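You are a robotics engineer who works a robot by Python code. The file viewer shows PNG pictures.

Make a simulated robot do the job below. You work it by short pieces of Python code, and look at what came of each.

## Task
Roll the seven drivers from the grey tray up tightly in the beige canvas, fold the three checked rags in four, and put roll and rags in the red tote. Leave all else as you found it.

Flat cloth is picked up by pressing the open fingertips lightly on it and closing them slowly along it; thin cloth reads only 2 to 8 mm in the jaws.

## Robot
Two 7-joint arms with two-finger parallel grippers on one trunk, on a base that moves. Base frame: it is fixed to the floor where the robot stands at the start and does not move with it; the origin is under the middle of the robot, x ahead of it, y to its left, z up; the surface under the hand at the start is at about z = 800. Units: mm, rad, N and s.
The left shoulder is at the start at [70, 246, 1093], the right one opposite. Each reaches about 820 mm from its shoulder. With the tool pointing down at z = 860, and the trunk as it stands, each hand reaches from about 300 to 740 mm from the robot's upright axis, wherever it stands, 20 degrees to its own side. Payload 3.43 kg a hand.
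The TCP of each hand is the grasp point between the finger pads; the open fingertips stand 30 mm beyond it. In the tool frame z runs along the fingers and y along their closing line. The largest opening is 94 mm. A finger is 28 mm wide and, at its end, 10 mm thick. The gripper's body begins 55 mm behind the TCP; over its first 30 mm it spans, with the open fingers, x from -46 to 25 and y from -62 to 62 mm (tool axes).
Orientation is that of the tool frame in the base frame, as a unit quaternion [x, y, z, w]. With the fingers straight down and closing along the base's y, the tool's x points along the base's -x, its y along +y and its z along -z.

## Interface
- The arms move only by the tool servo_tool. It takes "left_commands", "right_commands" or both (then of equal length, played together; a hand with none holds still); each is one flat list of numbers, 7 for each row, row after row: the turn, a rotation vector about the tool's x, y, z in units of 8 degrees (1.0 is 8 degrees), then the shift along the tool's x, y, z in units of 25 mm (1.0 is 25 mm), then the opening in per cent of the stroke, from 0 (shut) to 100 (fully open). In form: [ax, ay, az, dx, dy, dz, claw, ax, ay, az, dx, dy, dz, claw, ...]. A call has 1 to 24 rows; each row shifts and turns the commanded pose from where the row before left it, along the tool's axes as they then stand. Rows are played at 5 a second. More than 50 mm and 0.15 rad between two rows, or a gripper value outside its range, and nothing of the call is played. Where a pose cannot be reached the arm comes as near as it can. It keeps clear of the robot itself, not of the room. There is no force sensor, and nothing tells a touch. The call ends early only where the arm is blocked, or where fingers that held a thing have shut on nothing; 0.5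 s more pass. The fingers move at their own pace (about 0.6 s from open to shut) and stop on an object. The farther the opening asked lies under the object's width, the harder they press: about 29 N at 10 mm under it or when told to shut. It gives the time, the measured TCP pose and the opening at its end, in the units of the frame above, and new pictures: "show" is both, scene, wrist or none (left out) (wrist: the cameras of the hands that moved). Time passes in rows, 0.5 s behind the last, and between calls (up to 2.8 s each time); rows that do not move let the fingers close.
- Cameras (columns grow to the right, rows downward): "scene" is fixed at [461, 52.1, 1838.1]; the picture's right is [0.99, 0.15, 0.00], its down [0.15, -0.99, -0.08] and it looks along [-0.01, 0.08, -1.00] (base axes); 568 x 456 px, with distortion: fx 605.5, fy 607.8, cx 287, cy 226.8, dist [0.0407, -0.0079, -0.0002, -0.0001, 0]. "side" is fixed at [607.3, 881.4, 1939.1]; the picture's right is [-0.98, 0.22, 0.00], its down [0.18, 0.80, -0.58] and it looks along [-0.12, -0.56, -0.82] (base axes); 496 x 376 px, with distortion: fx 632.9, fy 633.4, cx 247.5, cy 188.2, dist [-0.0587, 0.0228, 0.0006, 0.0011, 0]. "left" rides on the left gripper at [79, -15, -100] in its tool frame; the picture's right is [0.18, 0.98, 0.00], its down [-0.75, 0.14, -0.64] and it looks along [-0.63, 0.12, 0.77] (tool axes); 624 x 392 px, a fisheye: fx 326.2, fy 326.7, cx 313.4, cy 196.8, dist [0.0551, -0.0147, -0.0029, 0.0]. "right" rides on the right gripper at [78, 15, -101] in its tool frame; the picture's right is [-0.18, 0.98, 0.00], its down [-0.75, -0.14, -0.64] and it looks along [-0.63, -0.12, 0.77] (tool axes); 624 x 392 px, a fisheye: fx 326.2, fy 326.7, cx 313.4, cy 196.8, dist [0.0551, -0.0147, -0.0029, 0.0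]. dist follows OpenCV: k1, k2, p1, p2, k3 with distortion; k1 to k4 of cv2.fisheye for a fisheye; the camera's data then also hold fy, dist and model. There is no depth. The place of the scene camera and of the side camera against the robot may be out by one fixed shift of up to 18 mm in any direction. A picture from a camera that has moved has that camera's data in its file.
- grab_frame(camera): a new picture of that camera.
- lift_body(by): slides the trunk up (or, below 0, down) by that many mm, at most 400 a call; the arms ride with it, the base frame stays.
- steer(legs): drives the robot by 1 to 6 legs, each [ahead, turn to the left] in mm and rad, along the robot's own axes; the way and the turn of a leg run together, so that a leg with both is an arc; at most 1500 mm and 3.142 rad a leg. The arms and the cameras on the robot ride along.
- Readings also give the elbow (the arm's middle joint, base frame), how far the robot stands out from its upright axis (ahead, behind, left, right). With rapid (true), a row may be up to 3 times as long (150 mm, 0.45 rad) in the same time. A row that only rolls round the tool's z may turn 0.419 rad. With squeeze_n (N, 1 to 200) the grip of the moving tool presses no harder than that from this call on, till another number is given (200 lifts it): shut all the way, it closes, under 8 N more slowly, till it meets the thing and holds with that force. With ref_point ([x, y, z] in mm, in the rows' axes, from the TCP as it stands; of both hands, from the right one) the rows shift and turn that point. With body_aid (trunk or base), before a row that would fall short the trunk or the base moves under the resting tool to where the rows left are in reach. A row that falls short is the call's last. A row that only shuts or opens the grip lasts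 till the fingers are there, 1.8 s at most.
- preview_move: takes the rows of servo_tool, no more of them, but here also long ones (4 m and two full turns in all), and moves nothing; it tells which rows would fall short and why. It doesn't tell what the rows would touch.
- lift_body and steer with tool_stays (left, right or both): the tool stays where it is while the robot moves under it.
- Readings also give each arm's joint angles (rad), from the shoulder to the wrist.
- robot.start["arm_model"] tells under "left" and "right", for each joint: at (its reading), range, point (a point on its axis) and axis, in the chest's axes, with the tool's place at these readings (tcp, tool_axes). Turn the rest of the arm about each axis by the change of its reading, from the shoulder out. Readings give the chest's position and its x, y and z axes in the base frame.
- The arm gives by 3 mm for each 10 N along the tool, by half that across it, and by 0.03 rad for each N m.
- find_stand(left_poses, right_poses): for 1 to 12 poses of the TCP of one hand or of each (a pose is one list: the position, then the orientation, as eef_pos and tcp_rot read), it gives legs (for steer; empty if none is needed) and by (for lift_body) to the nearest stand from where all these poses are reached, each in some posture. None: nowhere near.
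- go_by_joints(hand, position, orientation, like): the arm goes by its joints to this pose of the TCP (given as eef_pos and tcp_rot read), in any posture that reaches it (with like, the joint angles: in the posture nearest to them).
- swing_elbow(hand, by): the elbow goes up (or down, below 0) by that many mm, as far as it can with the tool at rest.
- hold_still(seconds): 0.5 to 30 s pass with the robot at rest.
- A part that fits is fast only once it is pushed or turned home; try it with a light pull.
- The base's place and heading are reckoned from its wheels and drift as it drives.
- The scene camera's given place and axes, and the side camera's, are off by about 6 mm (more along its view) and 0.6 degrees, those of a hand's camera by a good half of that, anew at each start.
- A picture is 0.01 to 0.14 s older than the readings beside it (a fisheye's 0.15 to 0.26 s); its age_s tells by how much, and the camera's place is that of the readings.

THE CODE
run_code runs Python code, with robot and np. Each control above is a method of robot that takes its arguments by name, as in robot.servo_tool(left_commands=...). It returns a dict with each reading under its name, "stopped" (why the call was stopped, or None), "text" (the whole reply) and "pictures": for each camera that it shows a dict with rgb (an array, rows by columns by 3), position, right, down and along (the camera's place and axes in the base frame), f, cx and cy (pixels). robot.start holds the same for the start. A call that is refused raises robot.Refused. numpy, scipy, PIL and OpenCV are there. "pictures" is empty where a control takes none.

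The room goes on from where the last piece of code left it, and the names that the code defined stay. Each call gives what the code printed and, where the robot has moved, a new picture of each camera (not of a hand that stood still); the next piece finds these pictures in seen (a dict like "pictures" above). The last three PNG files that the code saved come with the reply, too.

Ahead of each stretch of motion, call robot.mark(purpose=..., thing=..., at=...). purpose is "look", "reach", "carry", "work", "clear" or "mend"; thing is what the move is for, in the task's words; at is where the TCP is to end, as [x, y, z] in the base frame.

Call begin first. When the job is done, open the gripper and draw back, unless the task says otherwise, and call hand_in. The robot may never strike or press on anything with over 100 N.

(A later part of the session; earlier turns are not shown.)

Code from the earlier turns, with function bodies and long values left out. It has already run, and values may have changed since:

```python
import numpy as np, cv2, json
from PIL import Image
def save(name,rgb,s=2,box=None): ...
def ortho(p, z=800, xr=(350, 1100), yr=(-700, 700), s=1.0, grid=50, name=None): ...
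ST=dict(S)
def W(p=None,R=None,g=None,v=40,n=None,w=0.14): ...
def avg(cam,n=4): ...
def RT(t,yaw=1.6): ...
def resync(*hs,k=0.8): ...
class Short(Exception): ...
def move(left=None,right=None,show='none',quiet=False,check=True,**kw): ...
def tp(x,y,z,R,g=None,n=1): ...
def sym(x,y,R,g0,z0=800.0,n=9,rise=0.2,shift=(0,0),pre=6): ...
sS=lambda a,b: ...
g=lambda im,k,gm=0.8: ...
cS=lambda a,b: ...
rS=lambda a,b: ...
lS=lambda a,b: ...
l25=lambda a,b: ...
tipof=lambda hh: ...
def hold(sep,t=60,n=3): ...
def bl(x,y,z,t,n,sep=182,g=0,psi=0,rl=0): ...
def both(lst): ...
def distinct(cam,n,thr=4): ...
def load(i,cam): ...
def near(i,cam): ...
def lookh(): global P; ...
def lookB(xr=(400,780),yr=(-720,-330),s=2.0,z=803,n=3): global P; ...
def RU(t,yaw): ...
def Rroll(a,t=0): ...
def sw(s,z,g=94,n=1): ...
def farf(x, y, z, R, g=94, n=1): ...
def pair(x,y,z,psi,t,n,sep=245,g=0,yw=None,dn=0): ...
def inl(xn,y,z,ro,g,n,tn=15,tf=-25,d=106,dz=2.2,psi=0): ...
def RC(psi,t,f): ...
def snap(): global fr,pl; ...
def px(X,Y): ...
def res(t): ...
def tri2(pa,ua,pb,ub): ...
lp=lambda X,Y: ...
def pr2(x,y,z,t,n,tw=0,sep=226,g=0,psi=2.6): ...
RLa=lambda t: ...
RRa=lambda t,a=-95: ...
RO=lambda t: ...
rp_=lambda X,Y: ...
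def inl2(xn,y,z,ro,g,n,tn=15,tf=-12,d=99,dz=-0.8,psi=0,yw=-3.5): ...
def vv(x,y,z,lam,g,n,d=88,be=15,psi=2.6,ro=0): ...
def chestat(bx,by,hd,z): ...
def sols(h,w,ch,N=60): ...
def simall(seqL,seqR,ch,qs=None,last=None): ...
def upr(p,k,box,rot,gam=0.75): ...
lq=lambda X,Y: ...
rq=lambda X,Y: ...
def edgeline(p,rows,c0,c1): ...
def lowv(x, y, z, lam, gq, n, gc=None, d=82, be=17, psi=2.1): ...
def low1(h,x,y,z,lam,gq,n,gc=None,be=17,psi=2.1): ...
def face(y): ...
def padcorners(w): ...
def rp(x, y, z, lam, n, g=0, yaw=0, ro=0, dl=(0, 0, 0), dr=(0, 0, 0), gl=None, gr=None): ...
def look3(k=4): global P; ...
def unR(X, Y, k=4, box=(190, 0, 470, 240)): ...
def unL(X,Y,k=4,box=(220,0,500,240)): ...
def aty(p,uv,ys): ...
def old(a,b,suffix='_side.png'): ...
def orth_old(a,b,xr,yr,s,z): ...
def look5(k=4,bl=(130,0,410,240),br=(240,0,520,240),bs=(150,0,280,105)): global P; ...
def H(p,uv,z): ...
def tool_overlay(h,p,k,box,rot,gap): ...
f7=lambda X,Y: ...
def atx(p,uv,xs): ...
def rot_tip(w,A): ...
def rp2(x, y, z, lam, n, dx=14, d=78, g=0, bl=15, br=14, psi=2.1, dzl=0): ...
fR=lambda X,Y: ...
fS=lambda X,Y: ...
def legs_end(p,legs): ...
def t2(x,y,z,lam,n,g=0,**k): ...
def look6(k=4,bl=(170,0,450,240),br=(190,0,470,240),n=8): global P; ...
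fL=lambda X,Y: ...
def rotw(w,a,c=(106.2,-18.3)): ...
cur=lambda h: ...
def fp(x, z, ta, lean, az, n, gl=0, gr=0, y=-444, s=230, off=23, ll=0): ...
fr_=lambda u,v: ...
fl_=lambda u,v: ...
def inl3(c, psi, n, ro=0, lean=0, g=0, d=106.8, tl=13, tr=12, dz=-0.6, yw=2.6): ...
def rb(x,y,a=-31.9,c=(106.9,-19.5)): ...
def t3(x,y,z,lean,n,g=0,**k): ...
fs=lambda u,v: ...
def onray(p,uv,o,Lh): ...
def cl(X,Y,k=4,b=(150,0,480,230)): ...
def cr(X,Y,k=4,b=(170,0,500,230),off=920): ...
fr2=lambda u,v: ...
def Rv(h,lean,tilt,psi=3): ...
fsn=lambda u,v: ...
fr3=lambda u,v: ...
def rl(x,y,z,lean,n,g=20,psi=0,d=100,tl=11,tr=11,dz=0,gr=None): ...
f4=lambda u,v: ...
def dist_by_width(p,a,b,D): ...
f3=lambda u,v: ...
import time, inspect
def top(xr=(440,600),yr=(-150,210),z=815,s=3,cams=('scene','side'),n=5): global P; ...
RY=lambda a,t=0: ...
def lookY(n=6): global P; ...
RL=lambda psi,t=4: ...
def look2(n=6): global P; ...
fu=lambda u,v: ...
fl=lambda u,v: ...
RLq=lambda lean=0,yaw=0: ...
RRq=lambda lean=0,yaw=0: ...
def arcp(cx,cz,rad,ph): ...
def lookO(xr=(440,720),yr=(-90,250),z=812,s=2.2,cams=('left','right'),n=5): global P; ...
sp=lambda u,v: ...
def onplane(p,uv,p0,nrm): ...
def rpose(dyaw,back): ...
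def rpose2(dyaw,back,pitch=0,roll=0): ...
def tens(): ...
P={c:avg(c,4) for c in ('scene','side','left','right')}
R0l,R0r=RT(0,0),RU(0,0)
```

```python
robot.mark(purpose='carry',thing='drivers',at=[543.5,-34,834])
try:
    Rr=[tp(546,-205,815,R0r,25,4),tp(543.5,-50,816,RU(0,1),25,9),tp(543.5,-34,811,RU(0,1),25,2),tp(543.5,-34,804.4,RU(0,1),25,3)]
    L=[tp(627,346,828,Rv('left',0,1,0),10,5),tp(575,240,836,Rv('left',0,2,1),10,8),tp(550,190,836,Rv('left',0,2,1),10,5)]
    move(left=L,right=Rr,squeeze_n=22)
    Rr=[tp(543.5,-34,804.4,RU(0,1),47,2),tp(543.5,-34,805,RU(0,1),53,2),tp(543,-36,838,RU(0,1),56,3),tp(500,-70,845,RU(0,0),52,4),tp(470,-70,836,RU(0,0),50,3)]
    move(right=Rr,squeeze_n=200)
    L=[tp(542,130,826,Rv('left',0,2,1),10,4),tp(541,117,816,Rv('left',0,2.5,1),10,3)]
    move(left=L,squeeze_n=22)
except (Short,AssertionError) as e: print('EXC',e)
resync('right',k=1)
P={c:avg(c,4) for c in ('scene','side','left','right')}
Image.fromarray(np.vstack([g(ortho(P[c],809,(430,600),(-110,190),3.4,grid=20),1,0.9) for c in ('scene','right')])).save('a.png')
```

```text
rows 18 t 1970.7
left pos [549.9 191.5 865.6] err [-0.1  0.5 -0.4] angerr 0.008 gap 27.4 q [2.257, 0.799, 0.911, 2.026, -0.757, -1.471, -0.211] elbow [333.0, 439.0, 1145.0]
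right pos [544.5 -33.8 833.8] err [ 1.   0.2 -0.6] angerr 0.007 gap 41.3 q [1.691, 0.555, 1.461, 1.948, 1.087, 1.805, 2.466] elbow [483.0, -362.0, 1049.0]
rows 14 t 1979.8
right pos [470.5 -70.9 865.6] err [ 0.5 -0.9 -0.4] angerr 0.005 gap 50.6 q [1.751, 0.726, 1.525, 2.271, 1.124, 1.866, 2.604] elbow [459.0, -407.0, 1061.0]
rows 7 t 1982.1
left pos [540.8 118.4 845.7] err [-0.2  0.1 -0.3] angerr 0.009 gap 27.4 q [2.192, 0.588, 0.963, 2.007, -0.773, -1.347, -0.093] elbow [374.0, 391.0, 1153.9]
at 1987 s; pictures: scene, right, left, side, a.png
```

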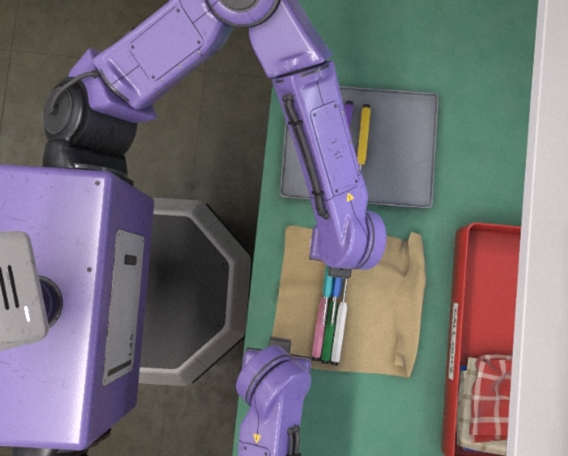

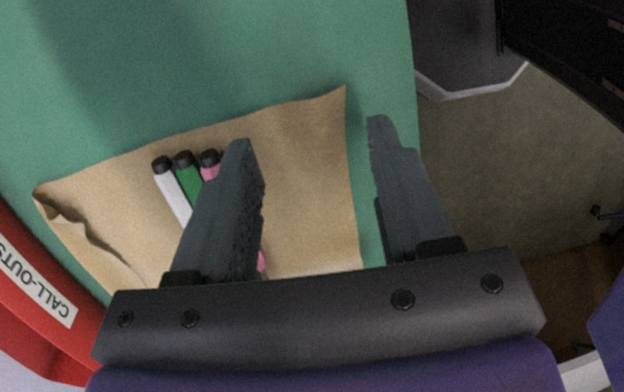

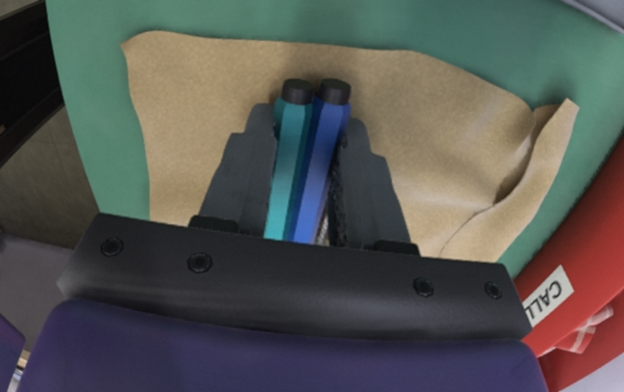

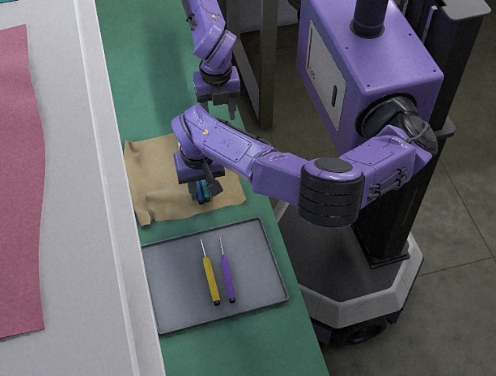

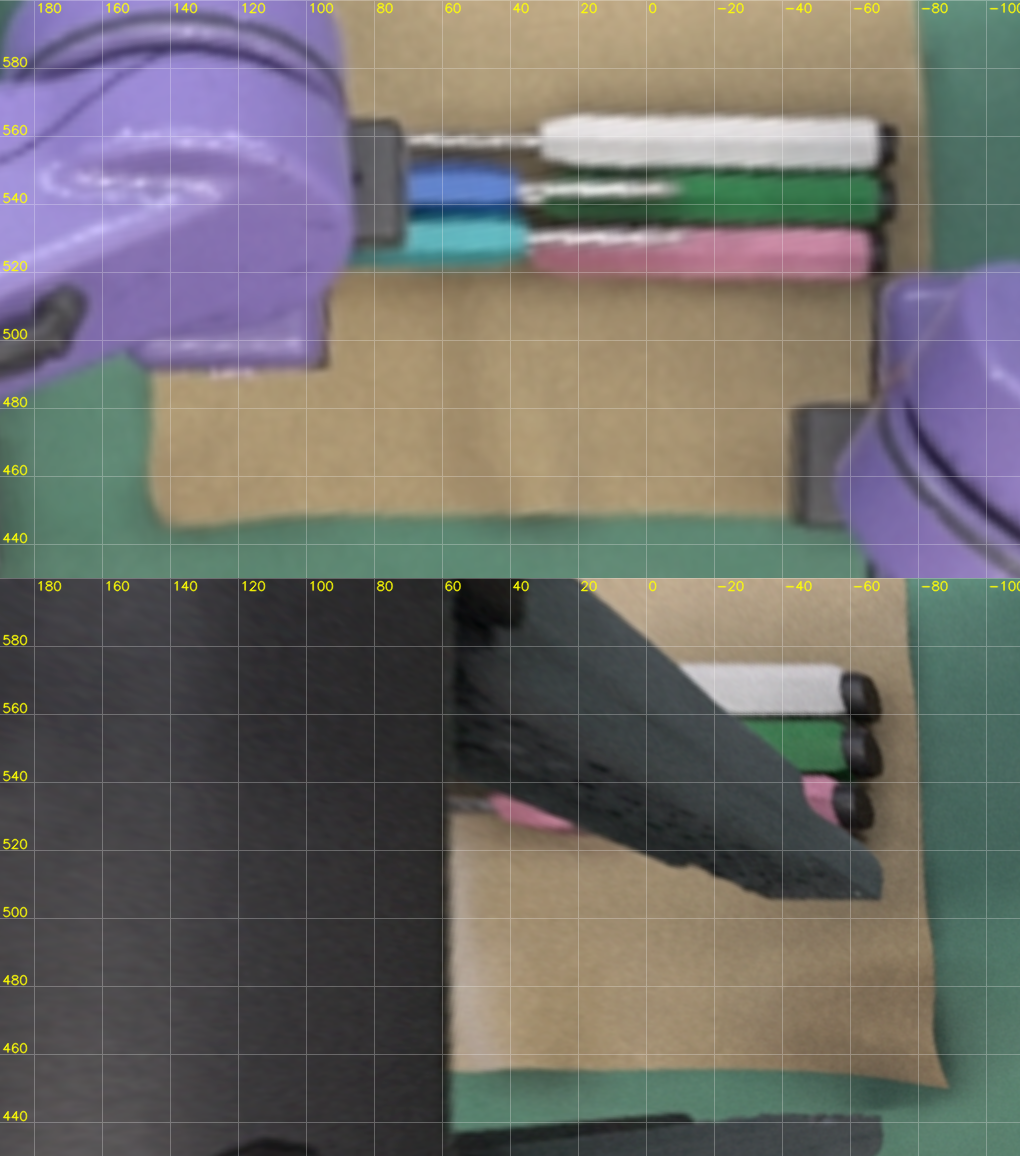

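```python
Rp_=Rv('left',0,2.5,1)
try:
    move(left=[tp(545,116.5,812,Rp_,10,2),tp(545.3,116.5,806,Rp_,10,3)],squeeze_n=22)
    L=[tp(545.3,116.5,806,Rp_,33,2),tp(545.3,116.5,806.5,Rp_,38,2),tp(545,119,840,Rp_,44,3),tp(541,260,852,RT(0,1),58,4),tp(539,345,830,RT(0,1),64,4),tp(539,347,805.4,RT(0,1),64,4),tp(539,347,805.4,RT(0,1),42,3),tp(539,347,805.4,RT(0,1),26,3),tp(539,347,805.4,RT(0,1),10,1),W(n=3)]
    robot.mark(purpose='reach',thing='drivers',at=[539,347,835])
    move(left=L,squeeze_n=22)
    assert 24<ST['left_finger_gap']<32
    robot.mark(purpose='carry',thing='drivers',at=[538,116,848])
    move(left=[tp(539,346,830,Rv('left',0,1,1),10,4),tp(538,200,842,Rp_,10,7),tp(538,118,834,Rp_,10,5)],squeeze_n=22)
except (Short,AssertionError) as e: print('EXC',e)
P={c:avg(c,4) for c in ('scene','side','left','right')}
Image.fromarray(np.vstack([g(ortho(P[c],809,(430,600),(-110,190),3.4,grid=20),1,0.9) for c in ('scene','left')])).save('a.png')
```

```text
rows 5 t 1990.7
left pos [545.2 118.2 835.9] err [-0.1  0.4 -0.1] angerr 0.008 gap 27.4 q [2.169, 0.576, 0.953, 1.991, -0.798, -1.326, -0.103] elbow [378.0, 389.0, 1150.0]
rows 29 t 2008.9
left pos [539.3 348.  834.8] err [ 0.3  1.  -0.6] angerr 0.008 gap 27.4 q [2.314, 1.218, 0.754, 2.011, -0.908, -1.649, -0.473] elbow [249.0, 505.0, 1084.0]
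rows 16 t 2013.1
left pos [537.3 120.1 864.1] err [-0.7  0.8  0.1] angerr 0.008 gap 27.4 q [2.243, 0.602, 0.965, 2.025, -0.73, -1.37, -0.093] elbow [364.0, 394.0, 1164.0]
at 2018 s; pictures: scene, left, side, a.png
```

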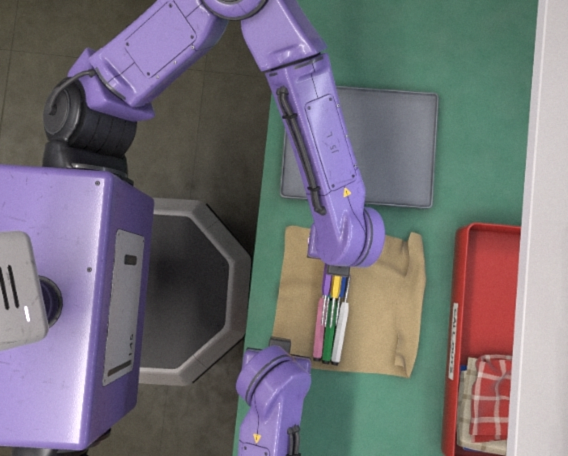

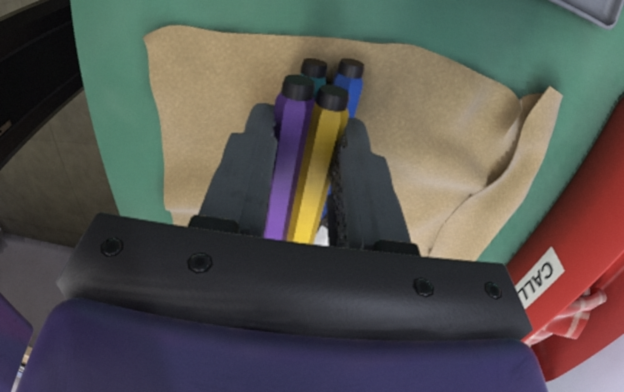

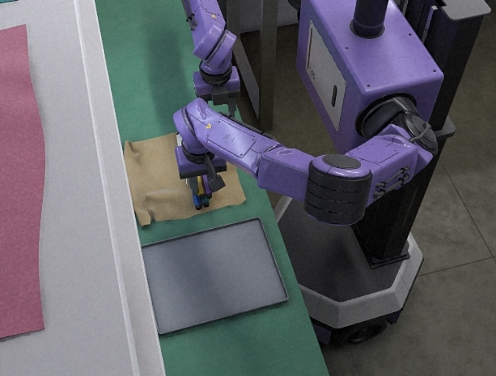

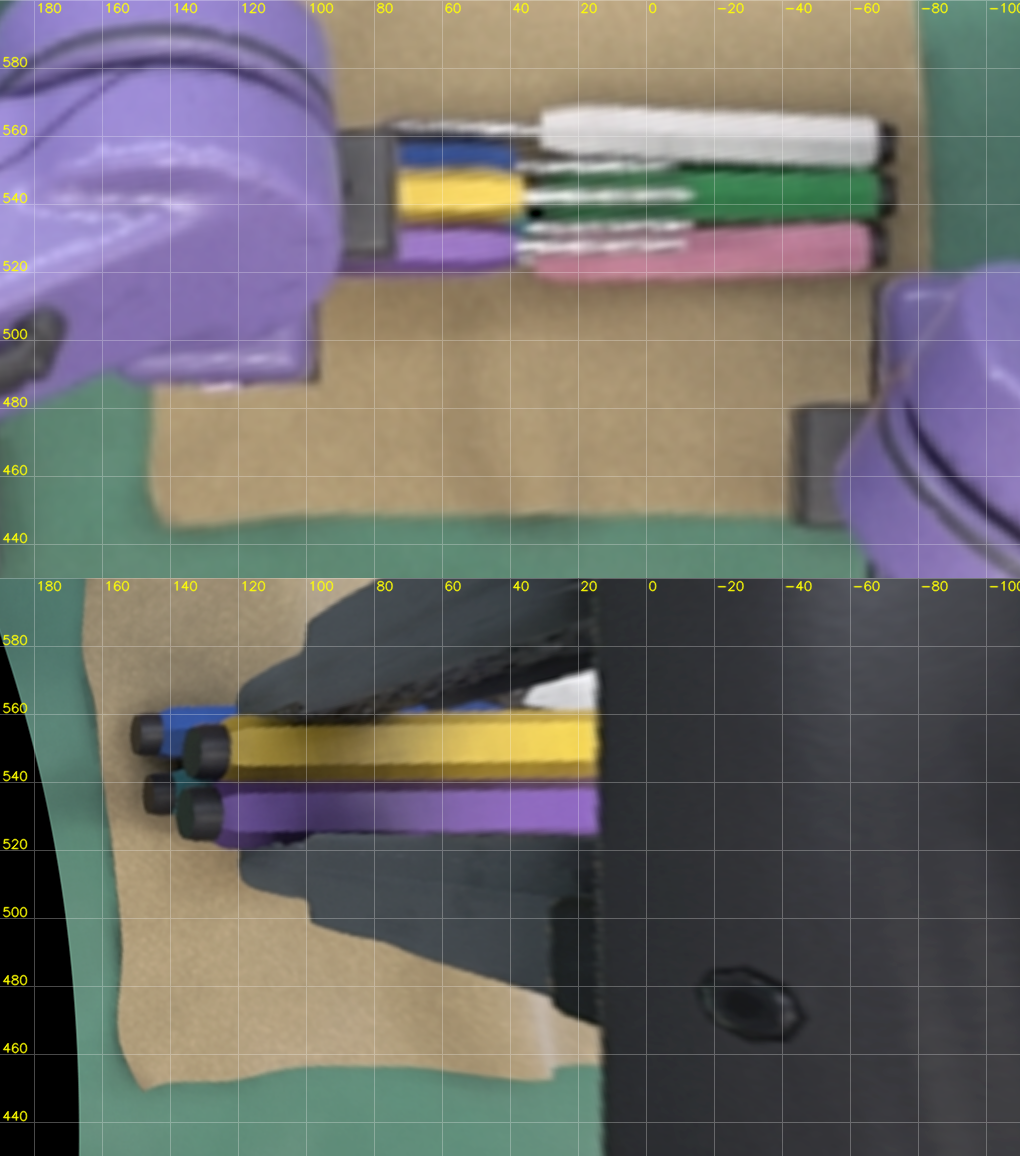

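```python
try:
    move(left=[tp(537.5,116,824,Rp_,10,2),tp(537.5,116,817.2,Rp_,10,3)],squeeze_n=22)
    L=[tp(536,116,817,Rp_,32,2),tp(533,116,817,Rp_,39,2),tp(531,116,817.5,Rp_,46,2),tp(530,118,846,Rp_,50,3),tp(495,134,848,RT(0,0),50,3),tp(470,140,836,RT(0,0),50,3)]
    robot.mark(purpose='reach',thing='beige canvas',at=[470,140,866])
    move(left=L,squeeze_n=200)
except (Short,AssertionError) as e: print('EXC',e)
resync('left',k=1)
P={c:avg(c,4) for c in ('scene','side','left','right')}
Image.fromarray(np.vstack([g(ortho(P[c],z_,(430,600),(-110,190),3.4,grid=20),1,0.9) for c,z_ in (('scene',809),('left',801))])).save('a.png')
save('b.png',P['side']['rgb'],6,(140,120,260,230))
print(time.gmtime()[3:5])
```

```text
rows 5 t 2021.8
left pos [537.4 118.1 846.9] err [-0.1  0.8 -0.3] angerr 0.008 gap 27.4 q [2.197, 0.595, 0.963, 2.026, -0.787, -1.339, -0.08] elbow [372.0, 393.0, 1156.0]
rows 15 t 2030.7
left pos [469.8 140.5 866.5] err [-0.2  0.5  0.5] angerr 0.003 gap 50.2 q [2.367, 0.728, 0.922, 2.285, -0.759, -1.391, 0.017] elbow [329.0, 422.0, 1174.0]
(17, 0)
at 2031 s; pictures: scene, left, side, a.png, b.png
```

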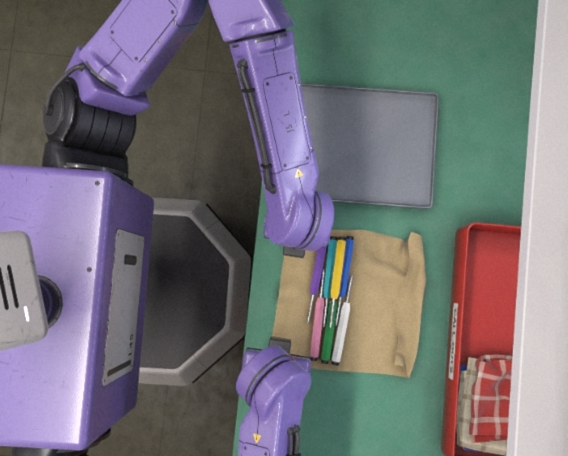

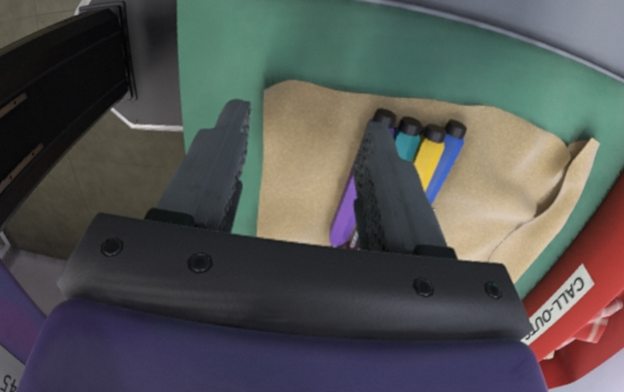

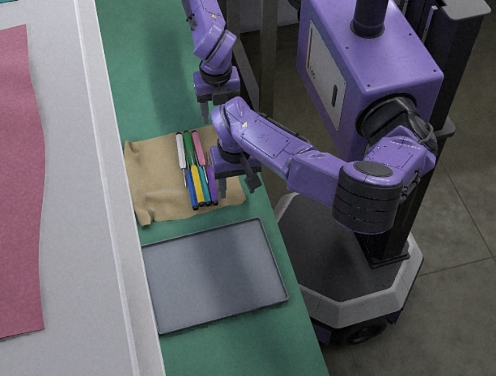

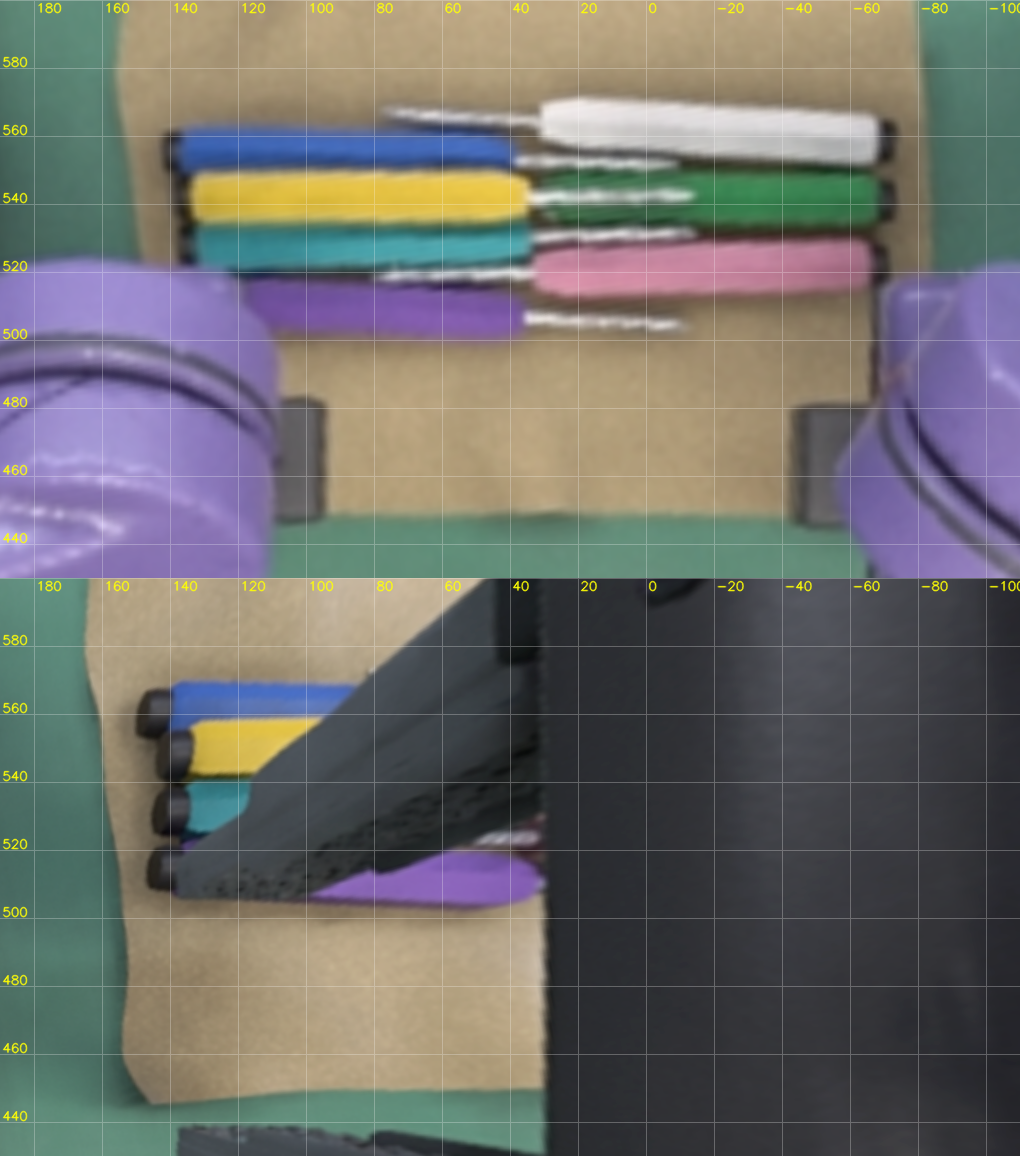

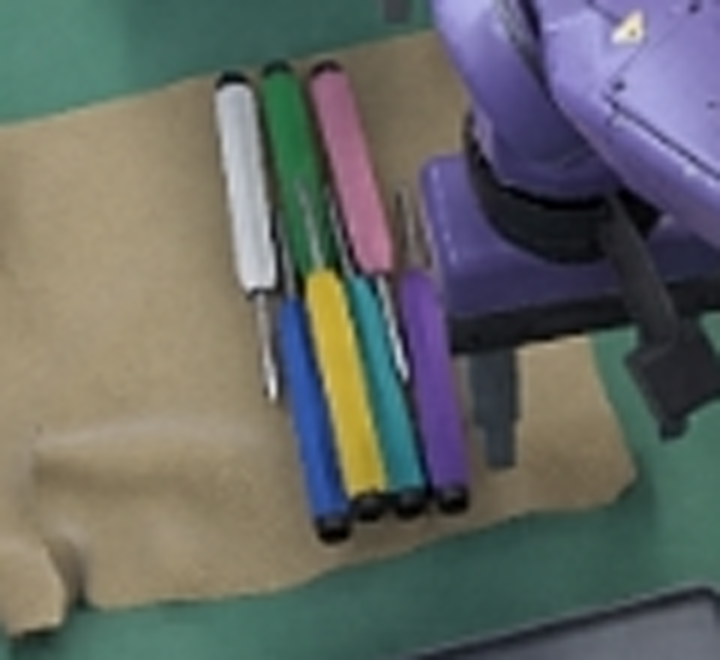

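```python
cl=np.array([447.,153.]);cr=np.array([447.,-86.])
gl=cl+17*np.array([1,-1])/2**.5;gr=cr+17*np.array([1,1])/2**.5;print(gl,gr)
robot.mark(purpose='reach',thing='beige canvas',at=[float(gl[0]),float(gl[1]),830])
L=[tp(gl[0]+2,gl[1],820,RT(0,45),52,5)]+sym(*gl,RT(0,45),52,z0=799.9,n=8,rise=0.15)
Rr=[tp(gr[0]+2,gr[1],820,RU(0,-45),52,5)]+sym(*gr,RU(0,-45),52,z0=799.9,n=8,rise=0.15)
try:
    move(left=L,right=Rr,squeeze_n=200)
except (Short,AssertionError) as e: print('EXC',e)
look2()
```

```text
[459.02081528 140.97918472] [459.02081528 -73.97918472]
rows 21 t 2037.5
left pos [459.2 141.9 830.8] err [0.2 0.9 0.3] angerr 0.002 gap 1.8 q [2.457, 0.604, 0.74, 2.33, -0.833, -1.143, 0.726] elbow [331.0, 396.0, 1199.0]
right pos [459.  -73.6 831.1] err [-0.   0.4  0.6] angerr 0.005 gap 2.1 q [1.084, 0.649, 2.002, 2.313, 0.398, 2.471, 3.026] elbow [449.0, -391.0, 915.0]
at 2038 s; pictures: scene, right, left, side, c.png
```

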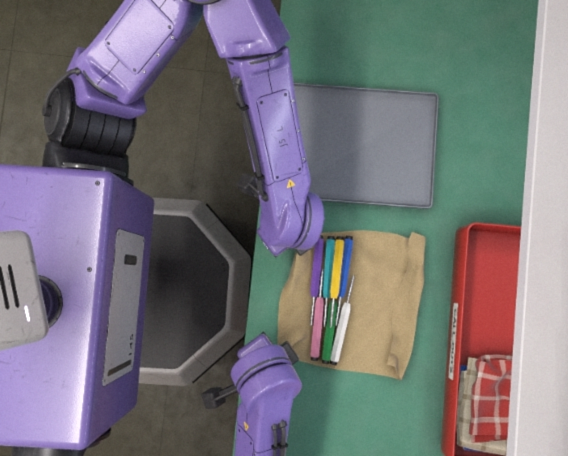

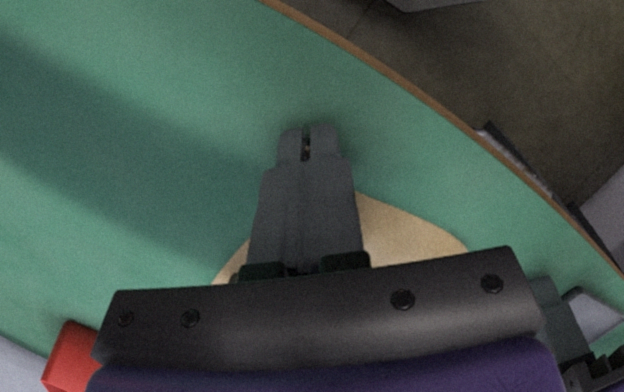

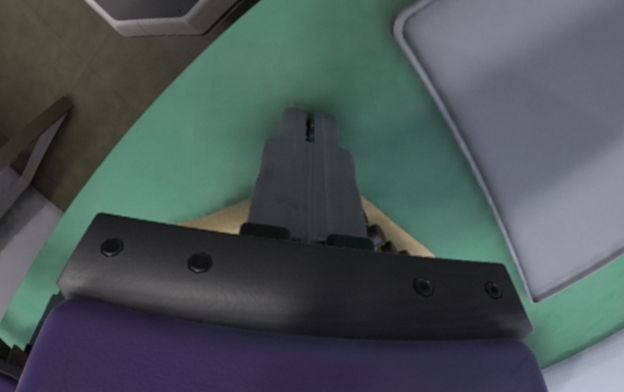

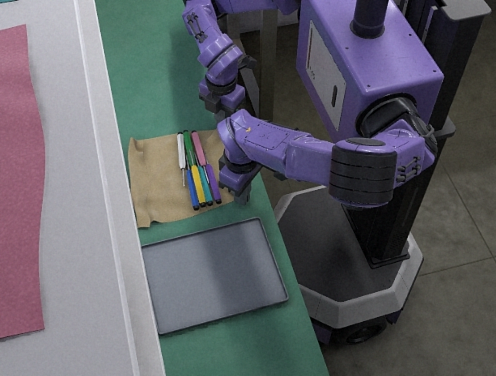

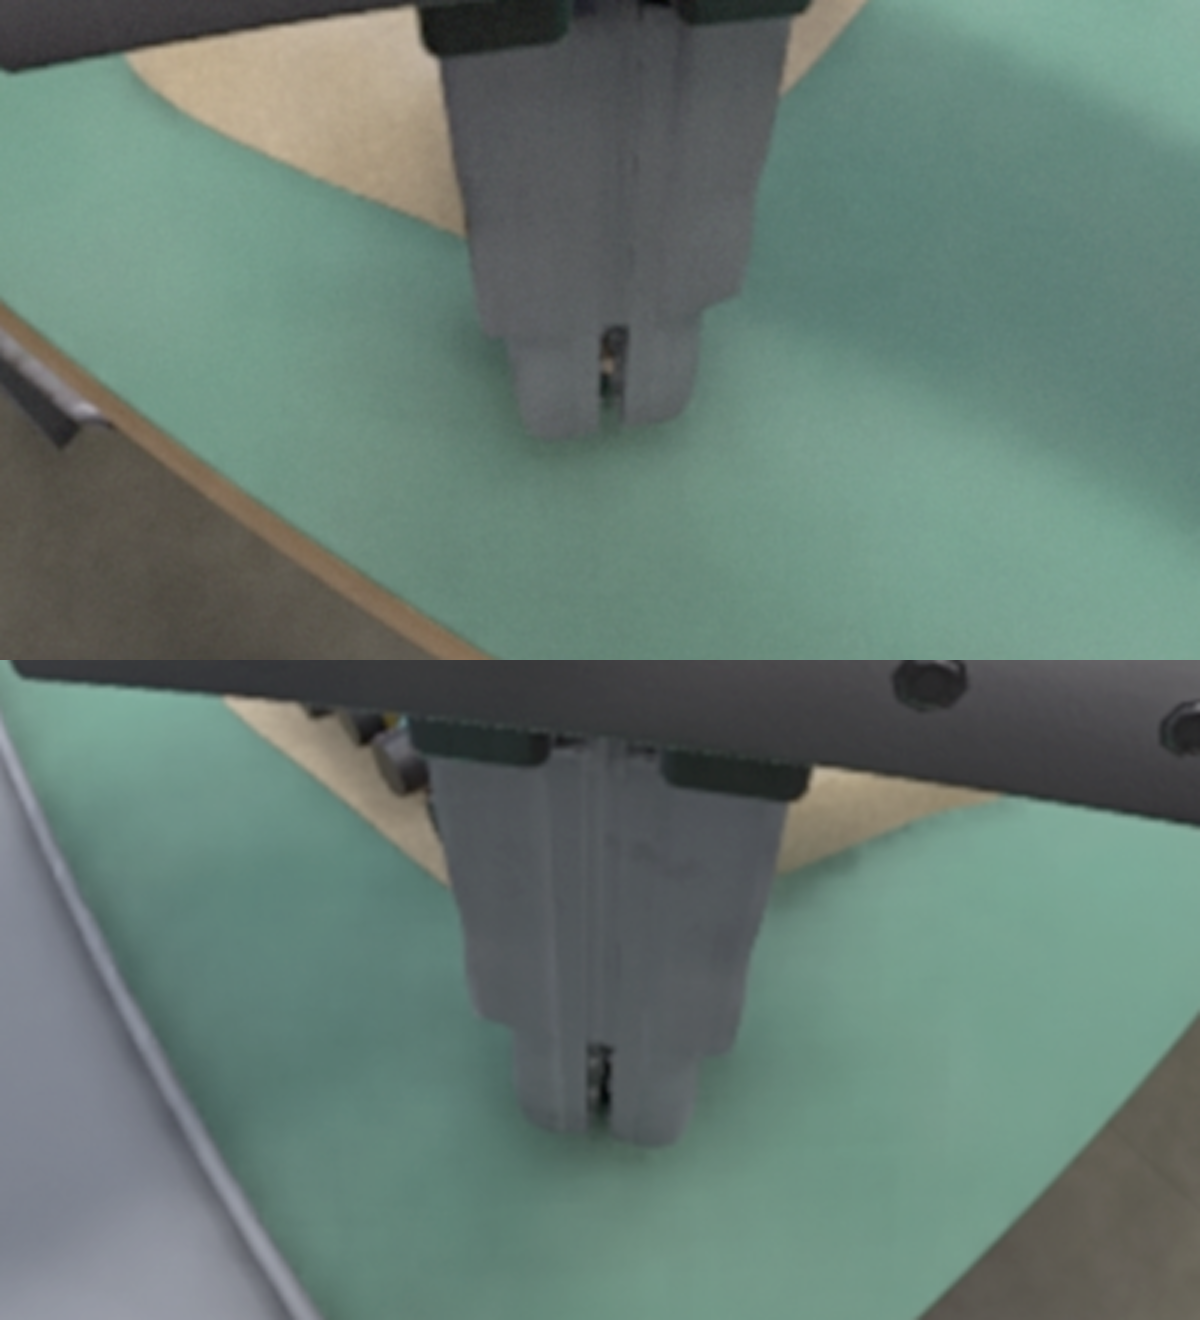

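```python
robot.mark(purpose='work',thing='beige canvas',at=[572,140,862])
L=[tp(462,141,815,RT(0,42),0,2),tp(478,141,837,RT(0,34),0,3),tp(505,141,849,RT(-4,22),0,3),tp(532,141,847,RT(-10,10),0,3),tp(548,141,840,RT(-14,3),0,3)]
Rr=[tp(463,-74,816,RU(0,-42),0,2),tp(481,-73,842,RU(0,-34),0,3),tp(512,-72,857,RU(-4,-22),0,3),tp(540,-71,850,RU(-10,-10),0,3),tp(557,-70,838,RU(-14,-3),0,3)]
try:
    move(left=L,right=Rr,squeeze_n=200)
except (Short,AssertionError) as e: print('EXC',e)
def look3(xr=(470,640),yr=(-110,190),z=815):
    look2()
    Image.fromarray(g(ortho(P['scene'],z,xr,yr,3.4,grid=20),1,0.9)).save('a.png')
look3()
```

```text
rows 14 t 2040.8
left pos [555.1 142.1 868.4] err [-0.1  0.7 -0.7] angerr 0.001 gap 1.9 q [2.155, 0.546, 0.967, 1.775, -0.415, -1.655, -0.161] elbow [384.0, 382.0, 1150.0]
right pos [564.2 -70.6 867.3] err [-0.  -0.2  0.2] angerr 0.005 gap 2.1 q [1.356, 0.586, 1.902, 1.787, 0.782, 2.384, 2.037] elbow [476.0, -372.0, 975.0]
at 2048 s; pictures: scene, right, left, side, c.png, a.png
```

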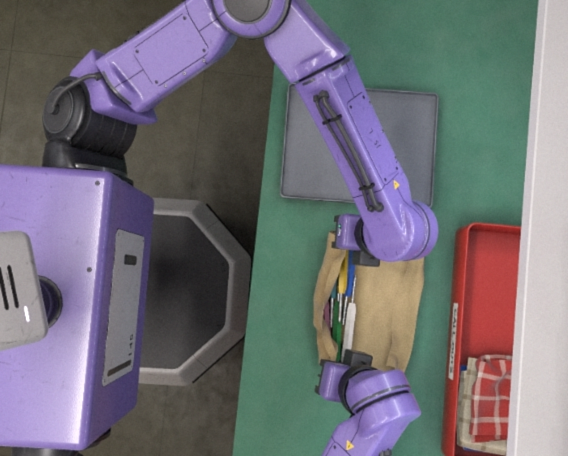

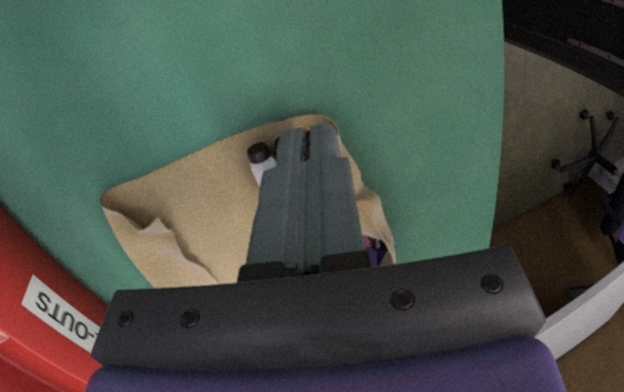

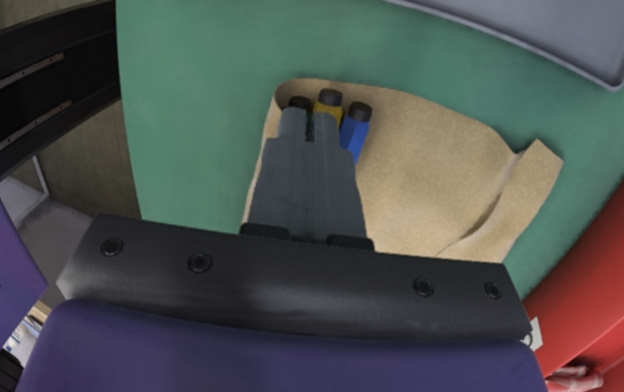

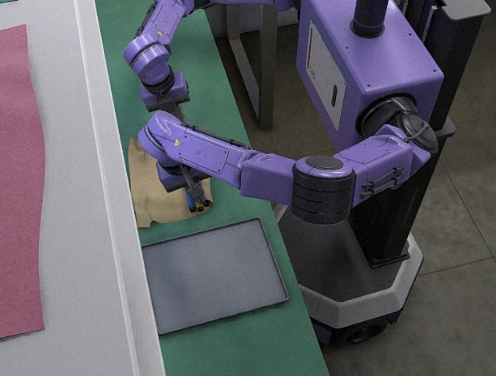

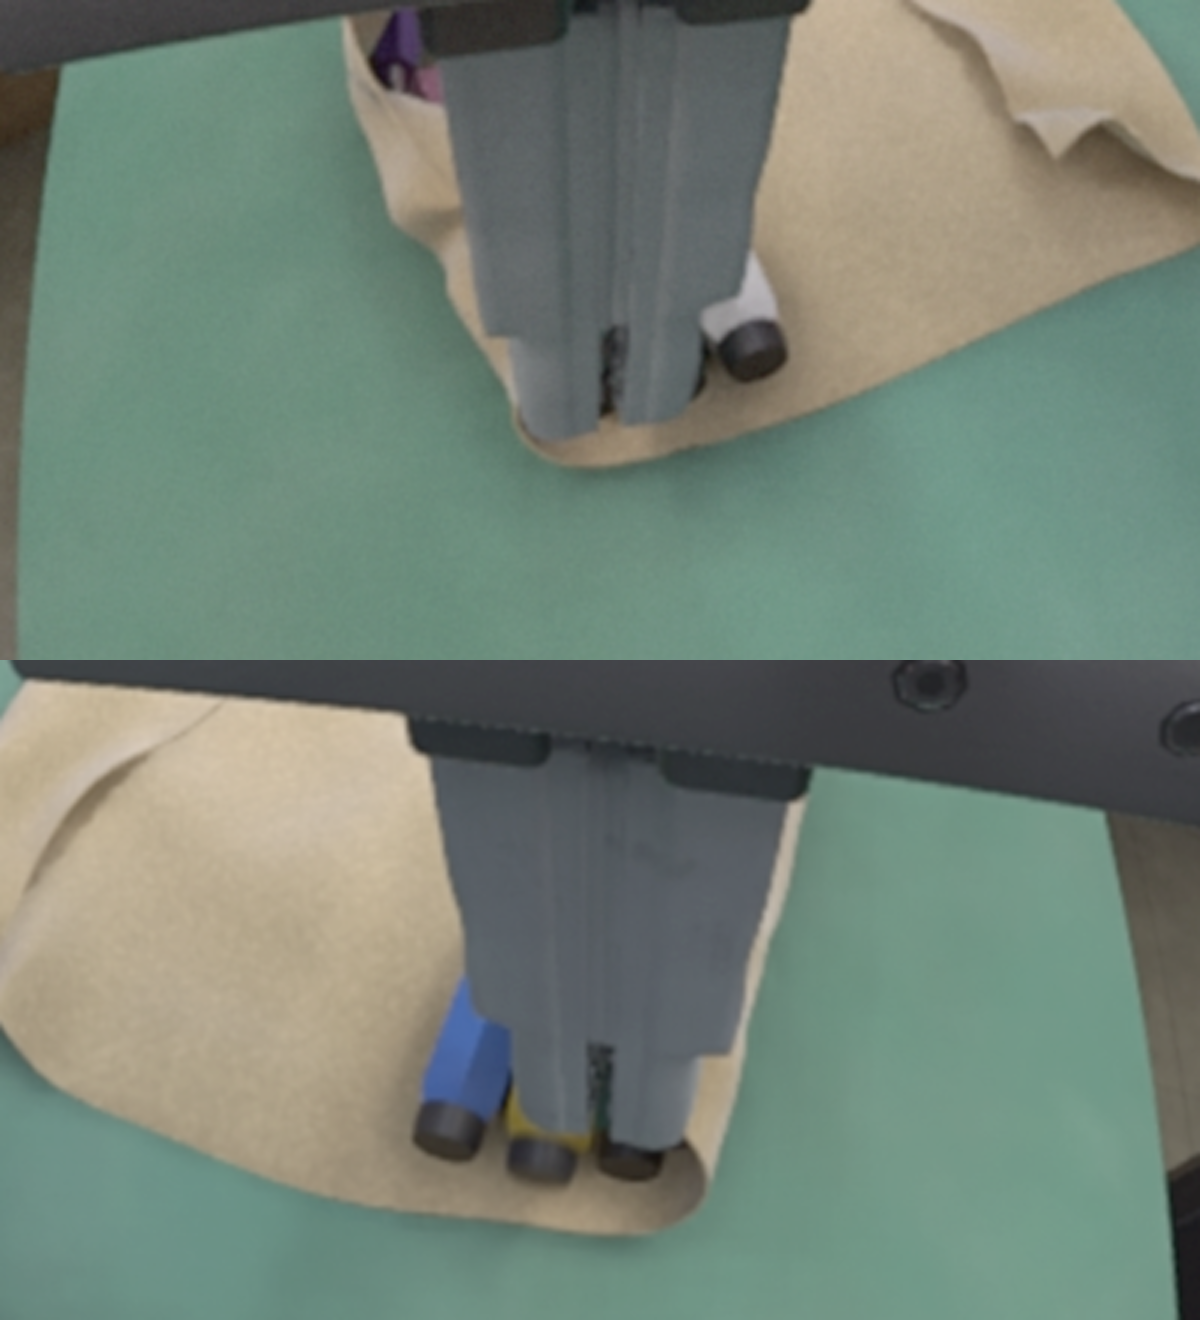

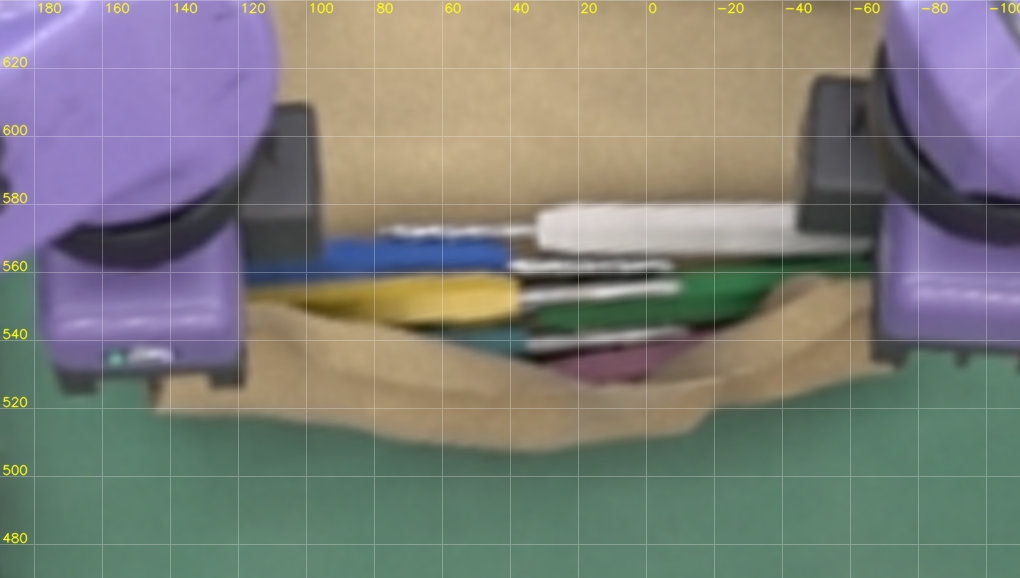

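```python
L=[tp(556,145,838,RT(-16,-6),0,3),tp(570,146.5,833,RT(-20,-16),0,4)]
Rr=[tp(563,-74,835,RU(-16,6),0,3),tp(577,-75.5,827,RU(-20,16),0,4)]
try:
    move(left=L,right=Rr,squeeze_n=200)
except (Short,AssertionError) as e: print('EXC',e)
look3()
save('b.png',P['side']['rgb'],6,(130,120,250,230))
```

```text
rows 7 t 2053.9
left pos [579.4 143.7 860.8] err [-0.5  0.  -0.4] angerr 0.003 gap 1.9 q [2.056, 0.422, 0.995, 1.569, -0.321, -1.871, -0.438] elbow [411.0, 350.0, 1134.0]
right pos [586.5 -72.3 855.5] err [-0.4  0.4  0.3] angerr 0.007 gap 2.1 q [1.484, 0.504, 1.717, 1.585, 0.857, 2.417, 1.593] elbow [488.0, -348.0, 1001.0]
at 2054 s; pictures: scene, right, left, side, c.png, a.png, b.png
```

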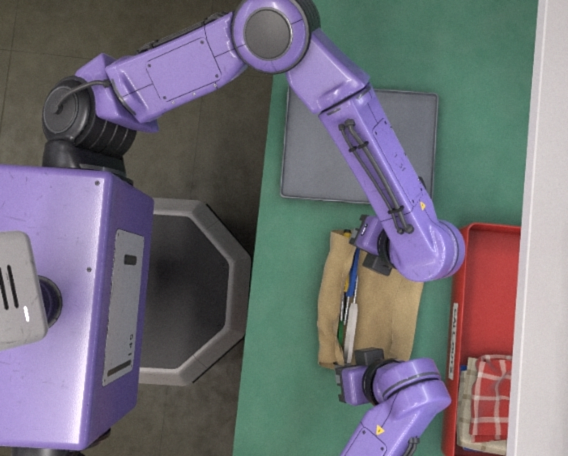

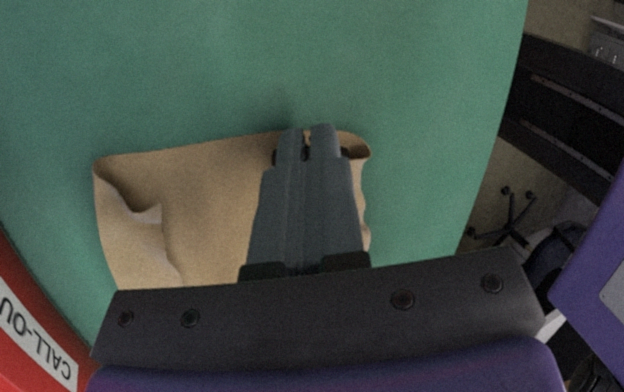

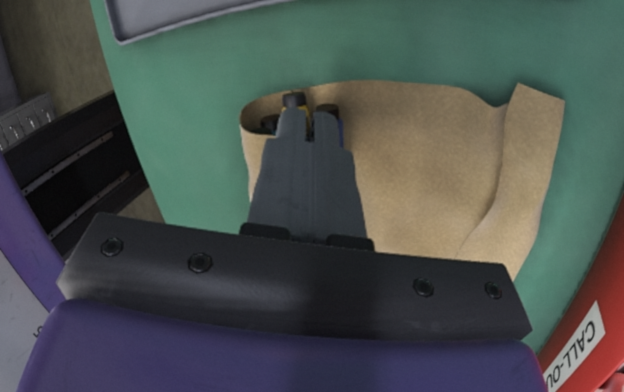

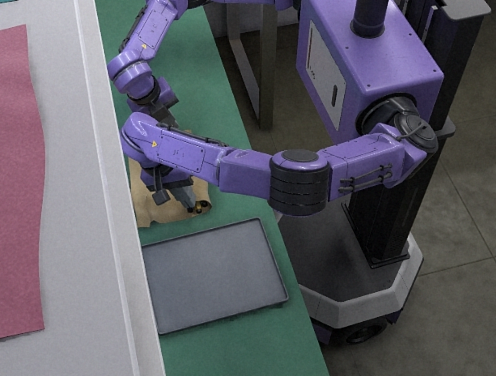

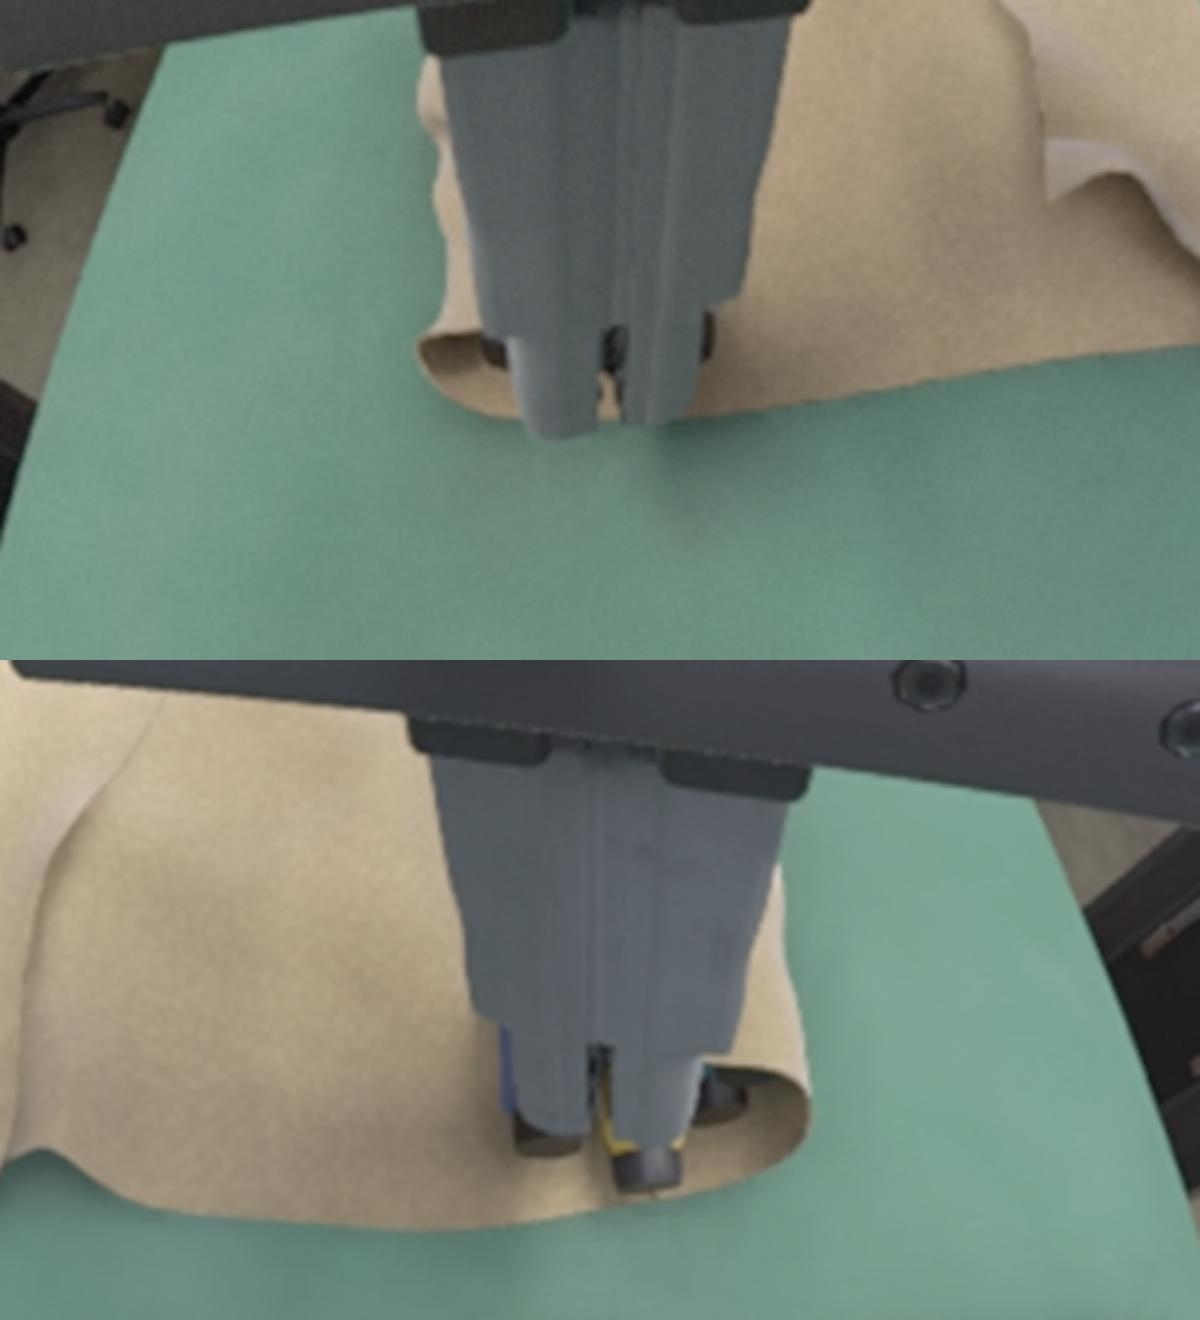

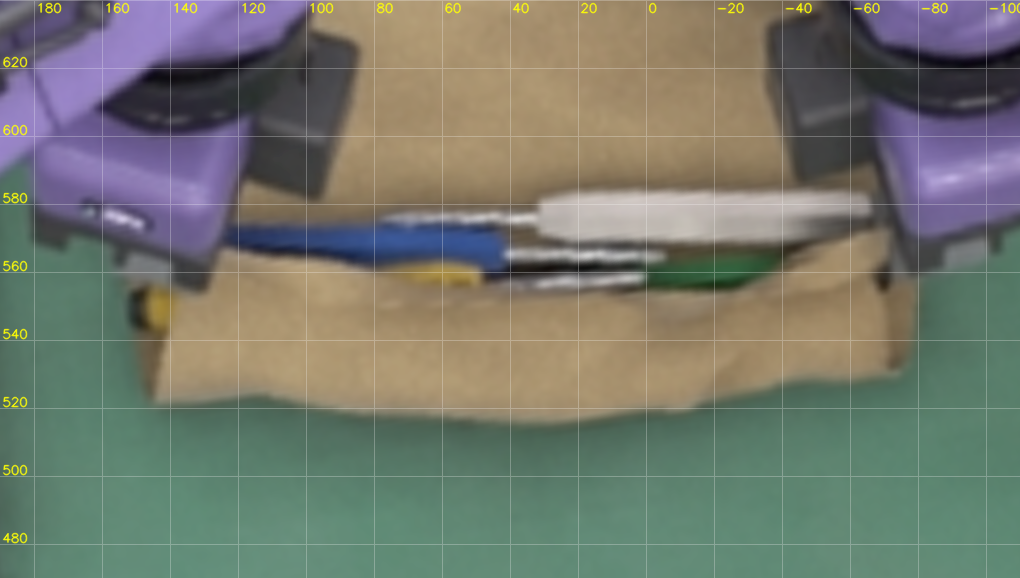

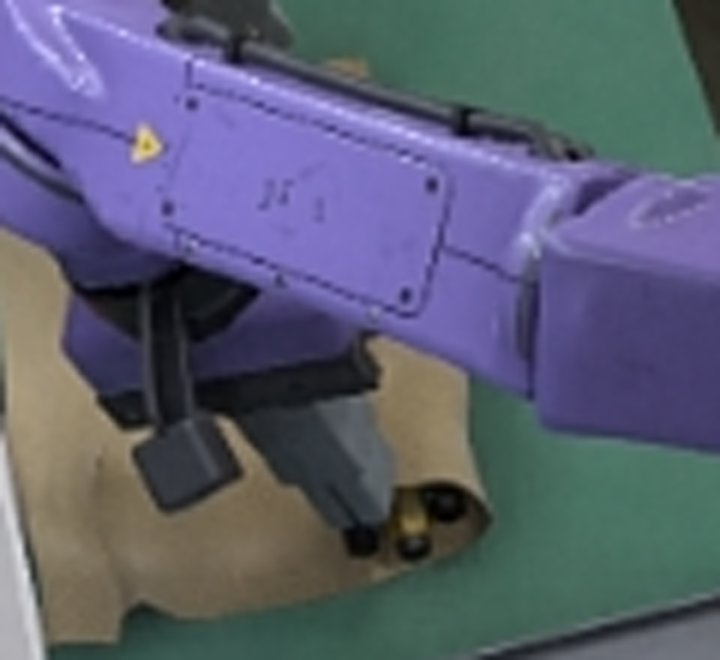

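```python
Ra=RT(-20,-16);Rb=RU(-20,16)
L=[tp(573,146,831,Ra,0,2),tp(574,146,831,Ra,12,2),tp(577,146,832,Ra,24,2),tp(584,149,846,Ra,30,2),tp(620,152,858,RT(-6,-8),40,3),tp(672,152,838,RT(6,0),46,4)]
Rr=[tp(579,-75,824,Rb,0,2),tp(580,-75,824,Rb,12,2),tp(583,-75,825,Rb,24,2),tp(590,-78,842,Rb,30,2),tp(624,-72,856,RU(-6,8),40,3),tp(676,-58,838,RU(6,0),46,4)]
robot.mark(purpose='reach',thing='beige canvas',at=[669,152,868])
try:
    move(left=L,right=Rr,squeeze_n=200)
except (Short,AssertionError) as e: print('EXC',e)
resync('left','right',k=1)
look3(xr=(480,720))
Image.fromarray(np.hstack([g(ortho(P['left'],805,(500,730),(40,200),3.4,grid=20),1,0.9),g(ortho(P['right'],805,(500,730),(-110,50),3.4,grid=20),1,0.9)])).save('b.png')
print(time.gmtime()[3:5])
```

```text
rows 15 t 2057.9
left pos [668.7 152.5 867.3] err [-0.2  0.5 -0.5] angerr 0.003 gap 45.8 q [2.063, 0.487, 1.019, 1.555, -0.778, -1.457, -0.328] elbow [402.0, 367.0, 1133.0]
right pos [672.6 -57.6 867.7] err [-0.3  0.4 -0.1] angerr 0.003 gap 46.2 q [1.419, 0.48, 1.862, 1.567, 0.579, 2.168, 1.934] elbow [489.0, -343.0, 988.0]
(17, 7)
at 2058 s; pictures: scene, right, left, side, c.png, a.png, b.png
```

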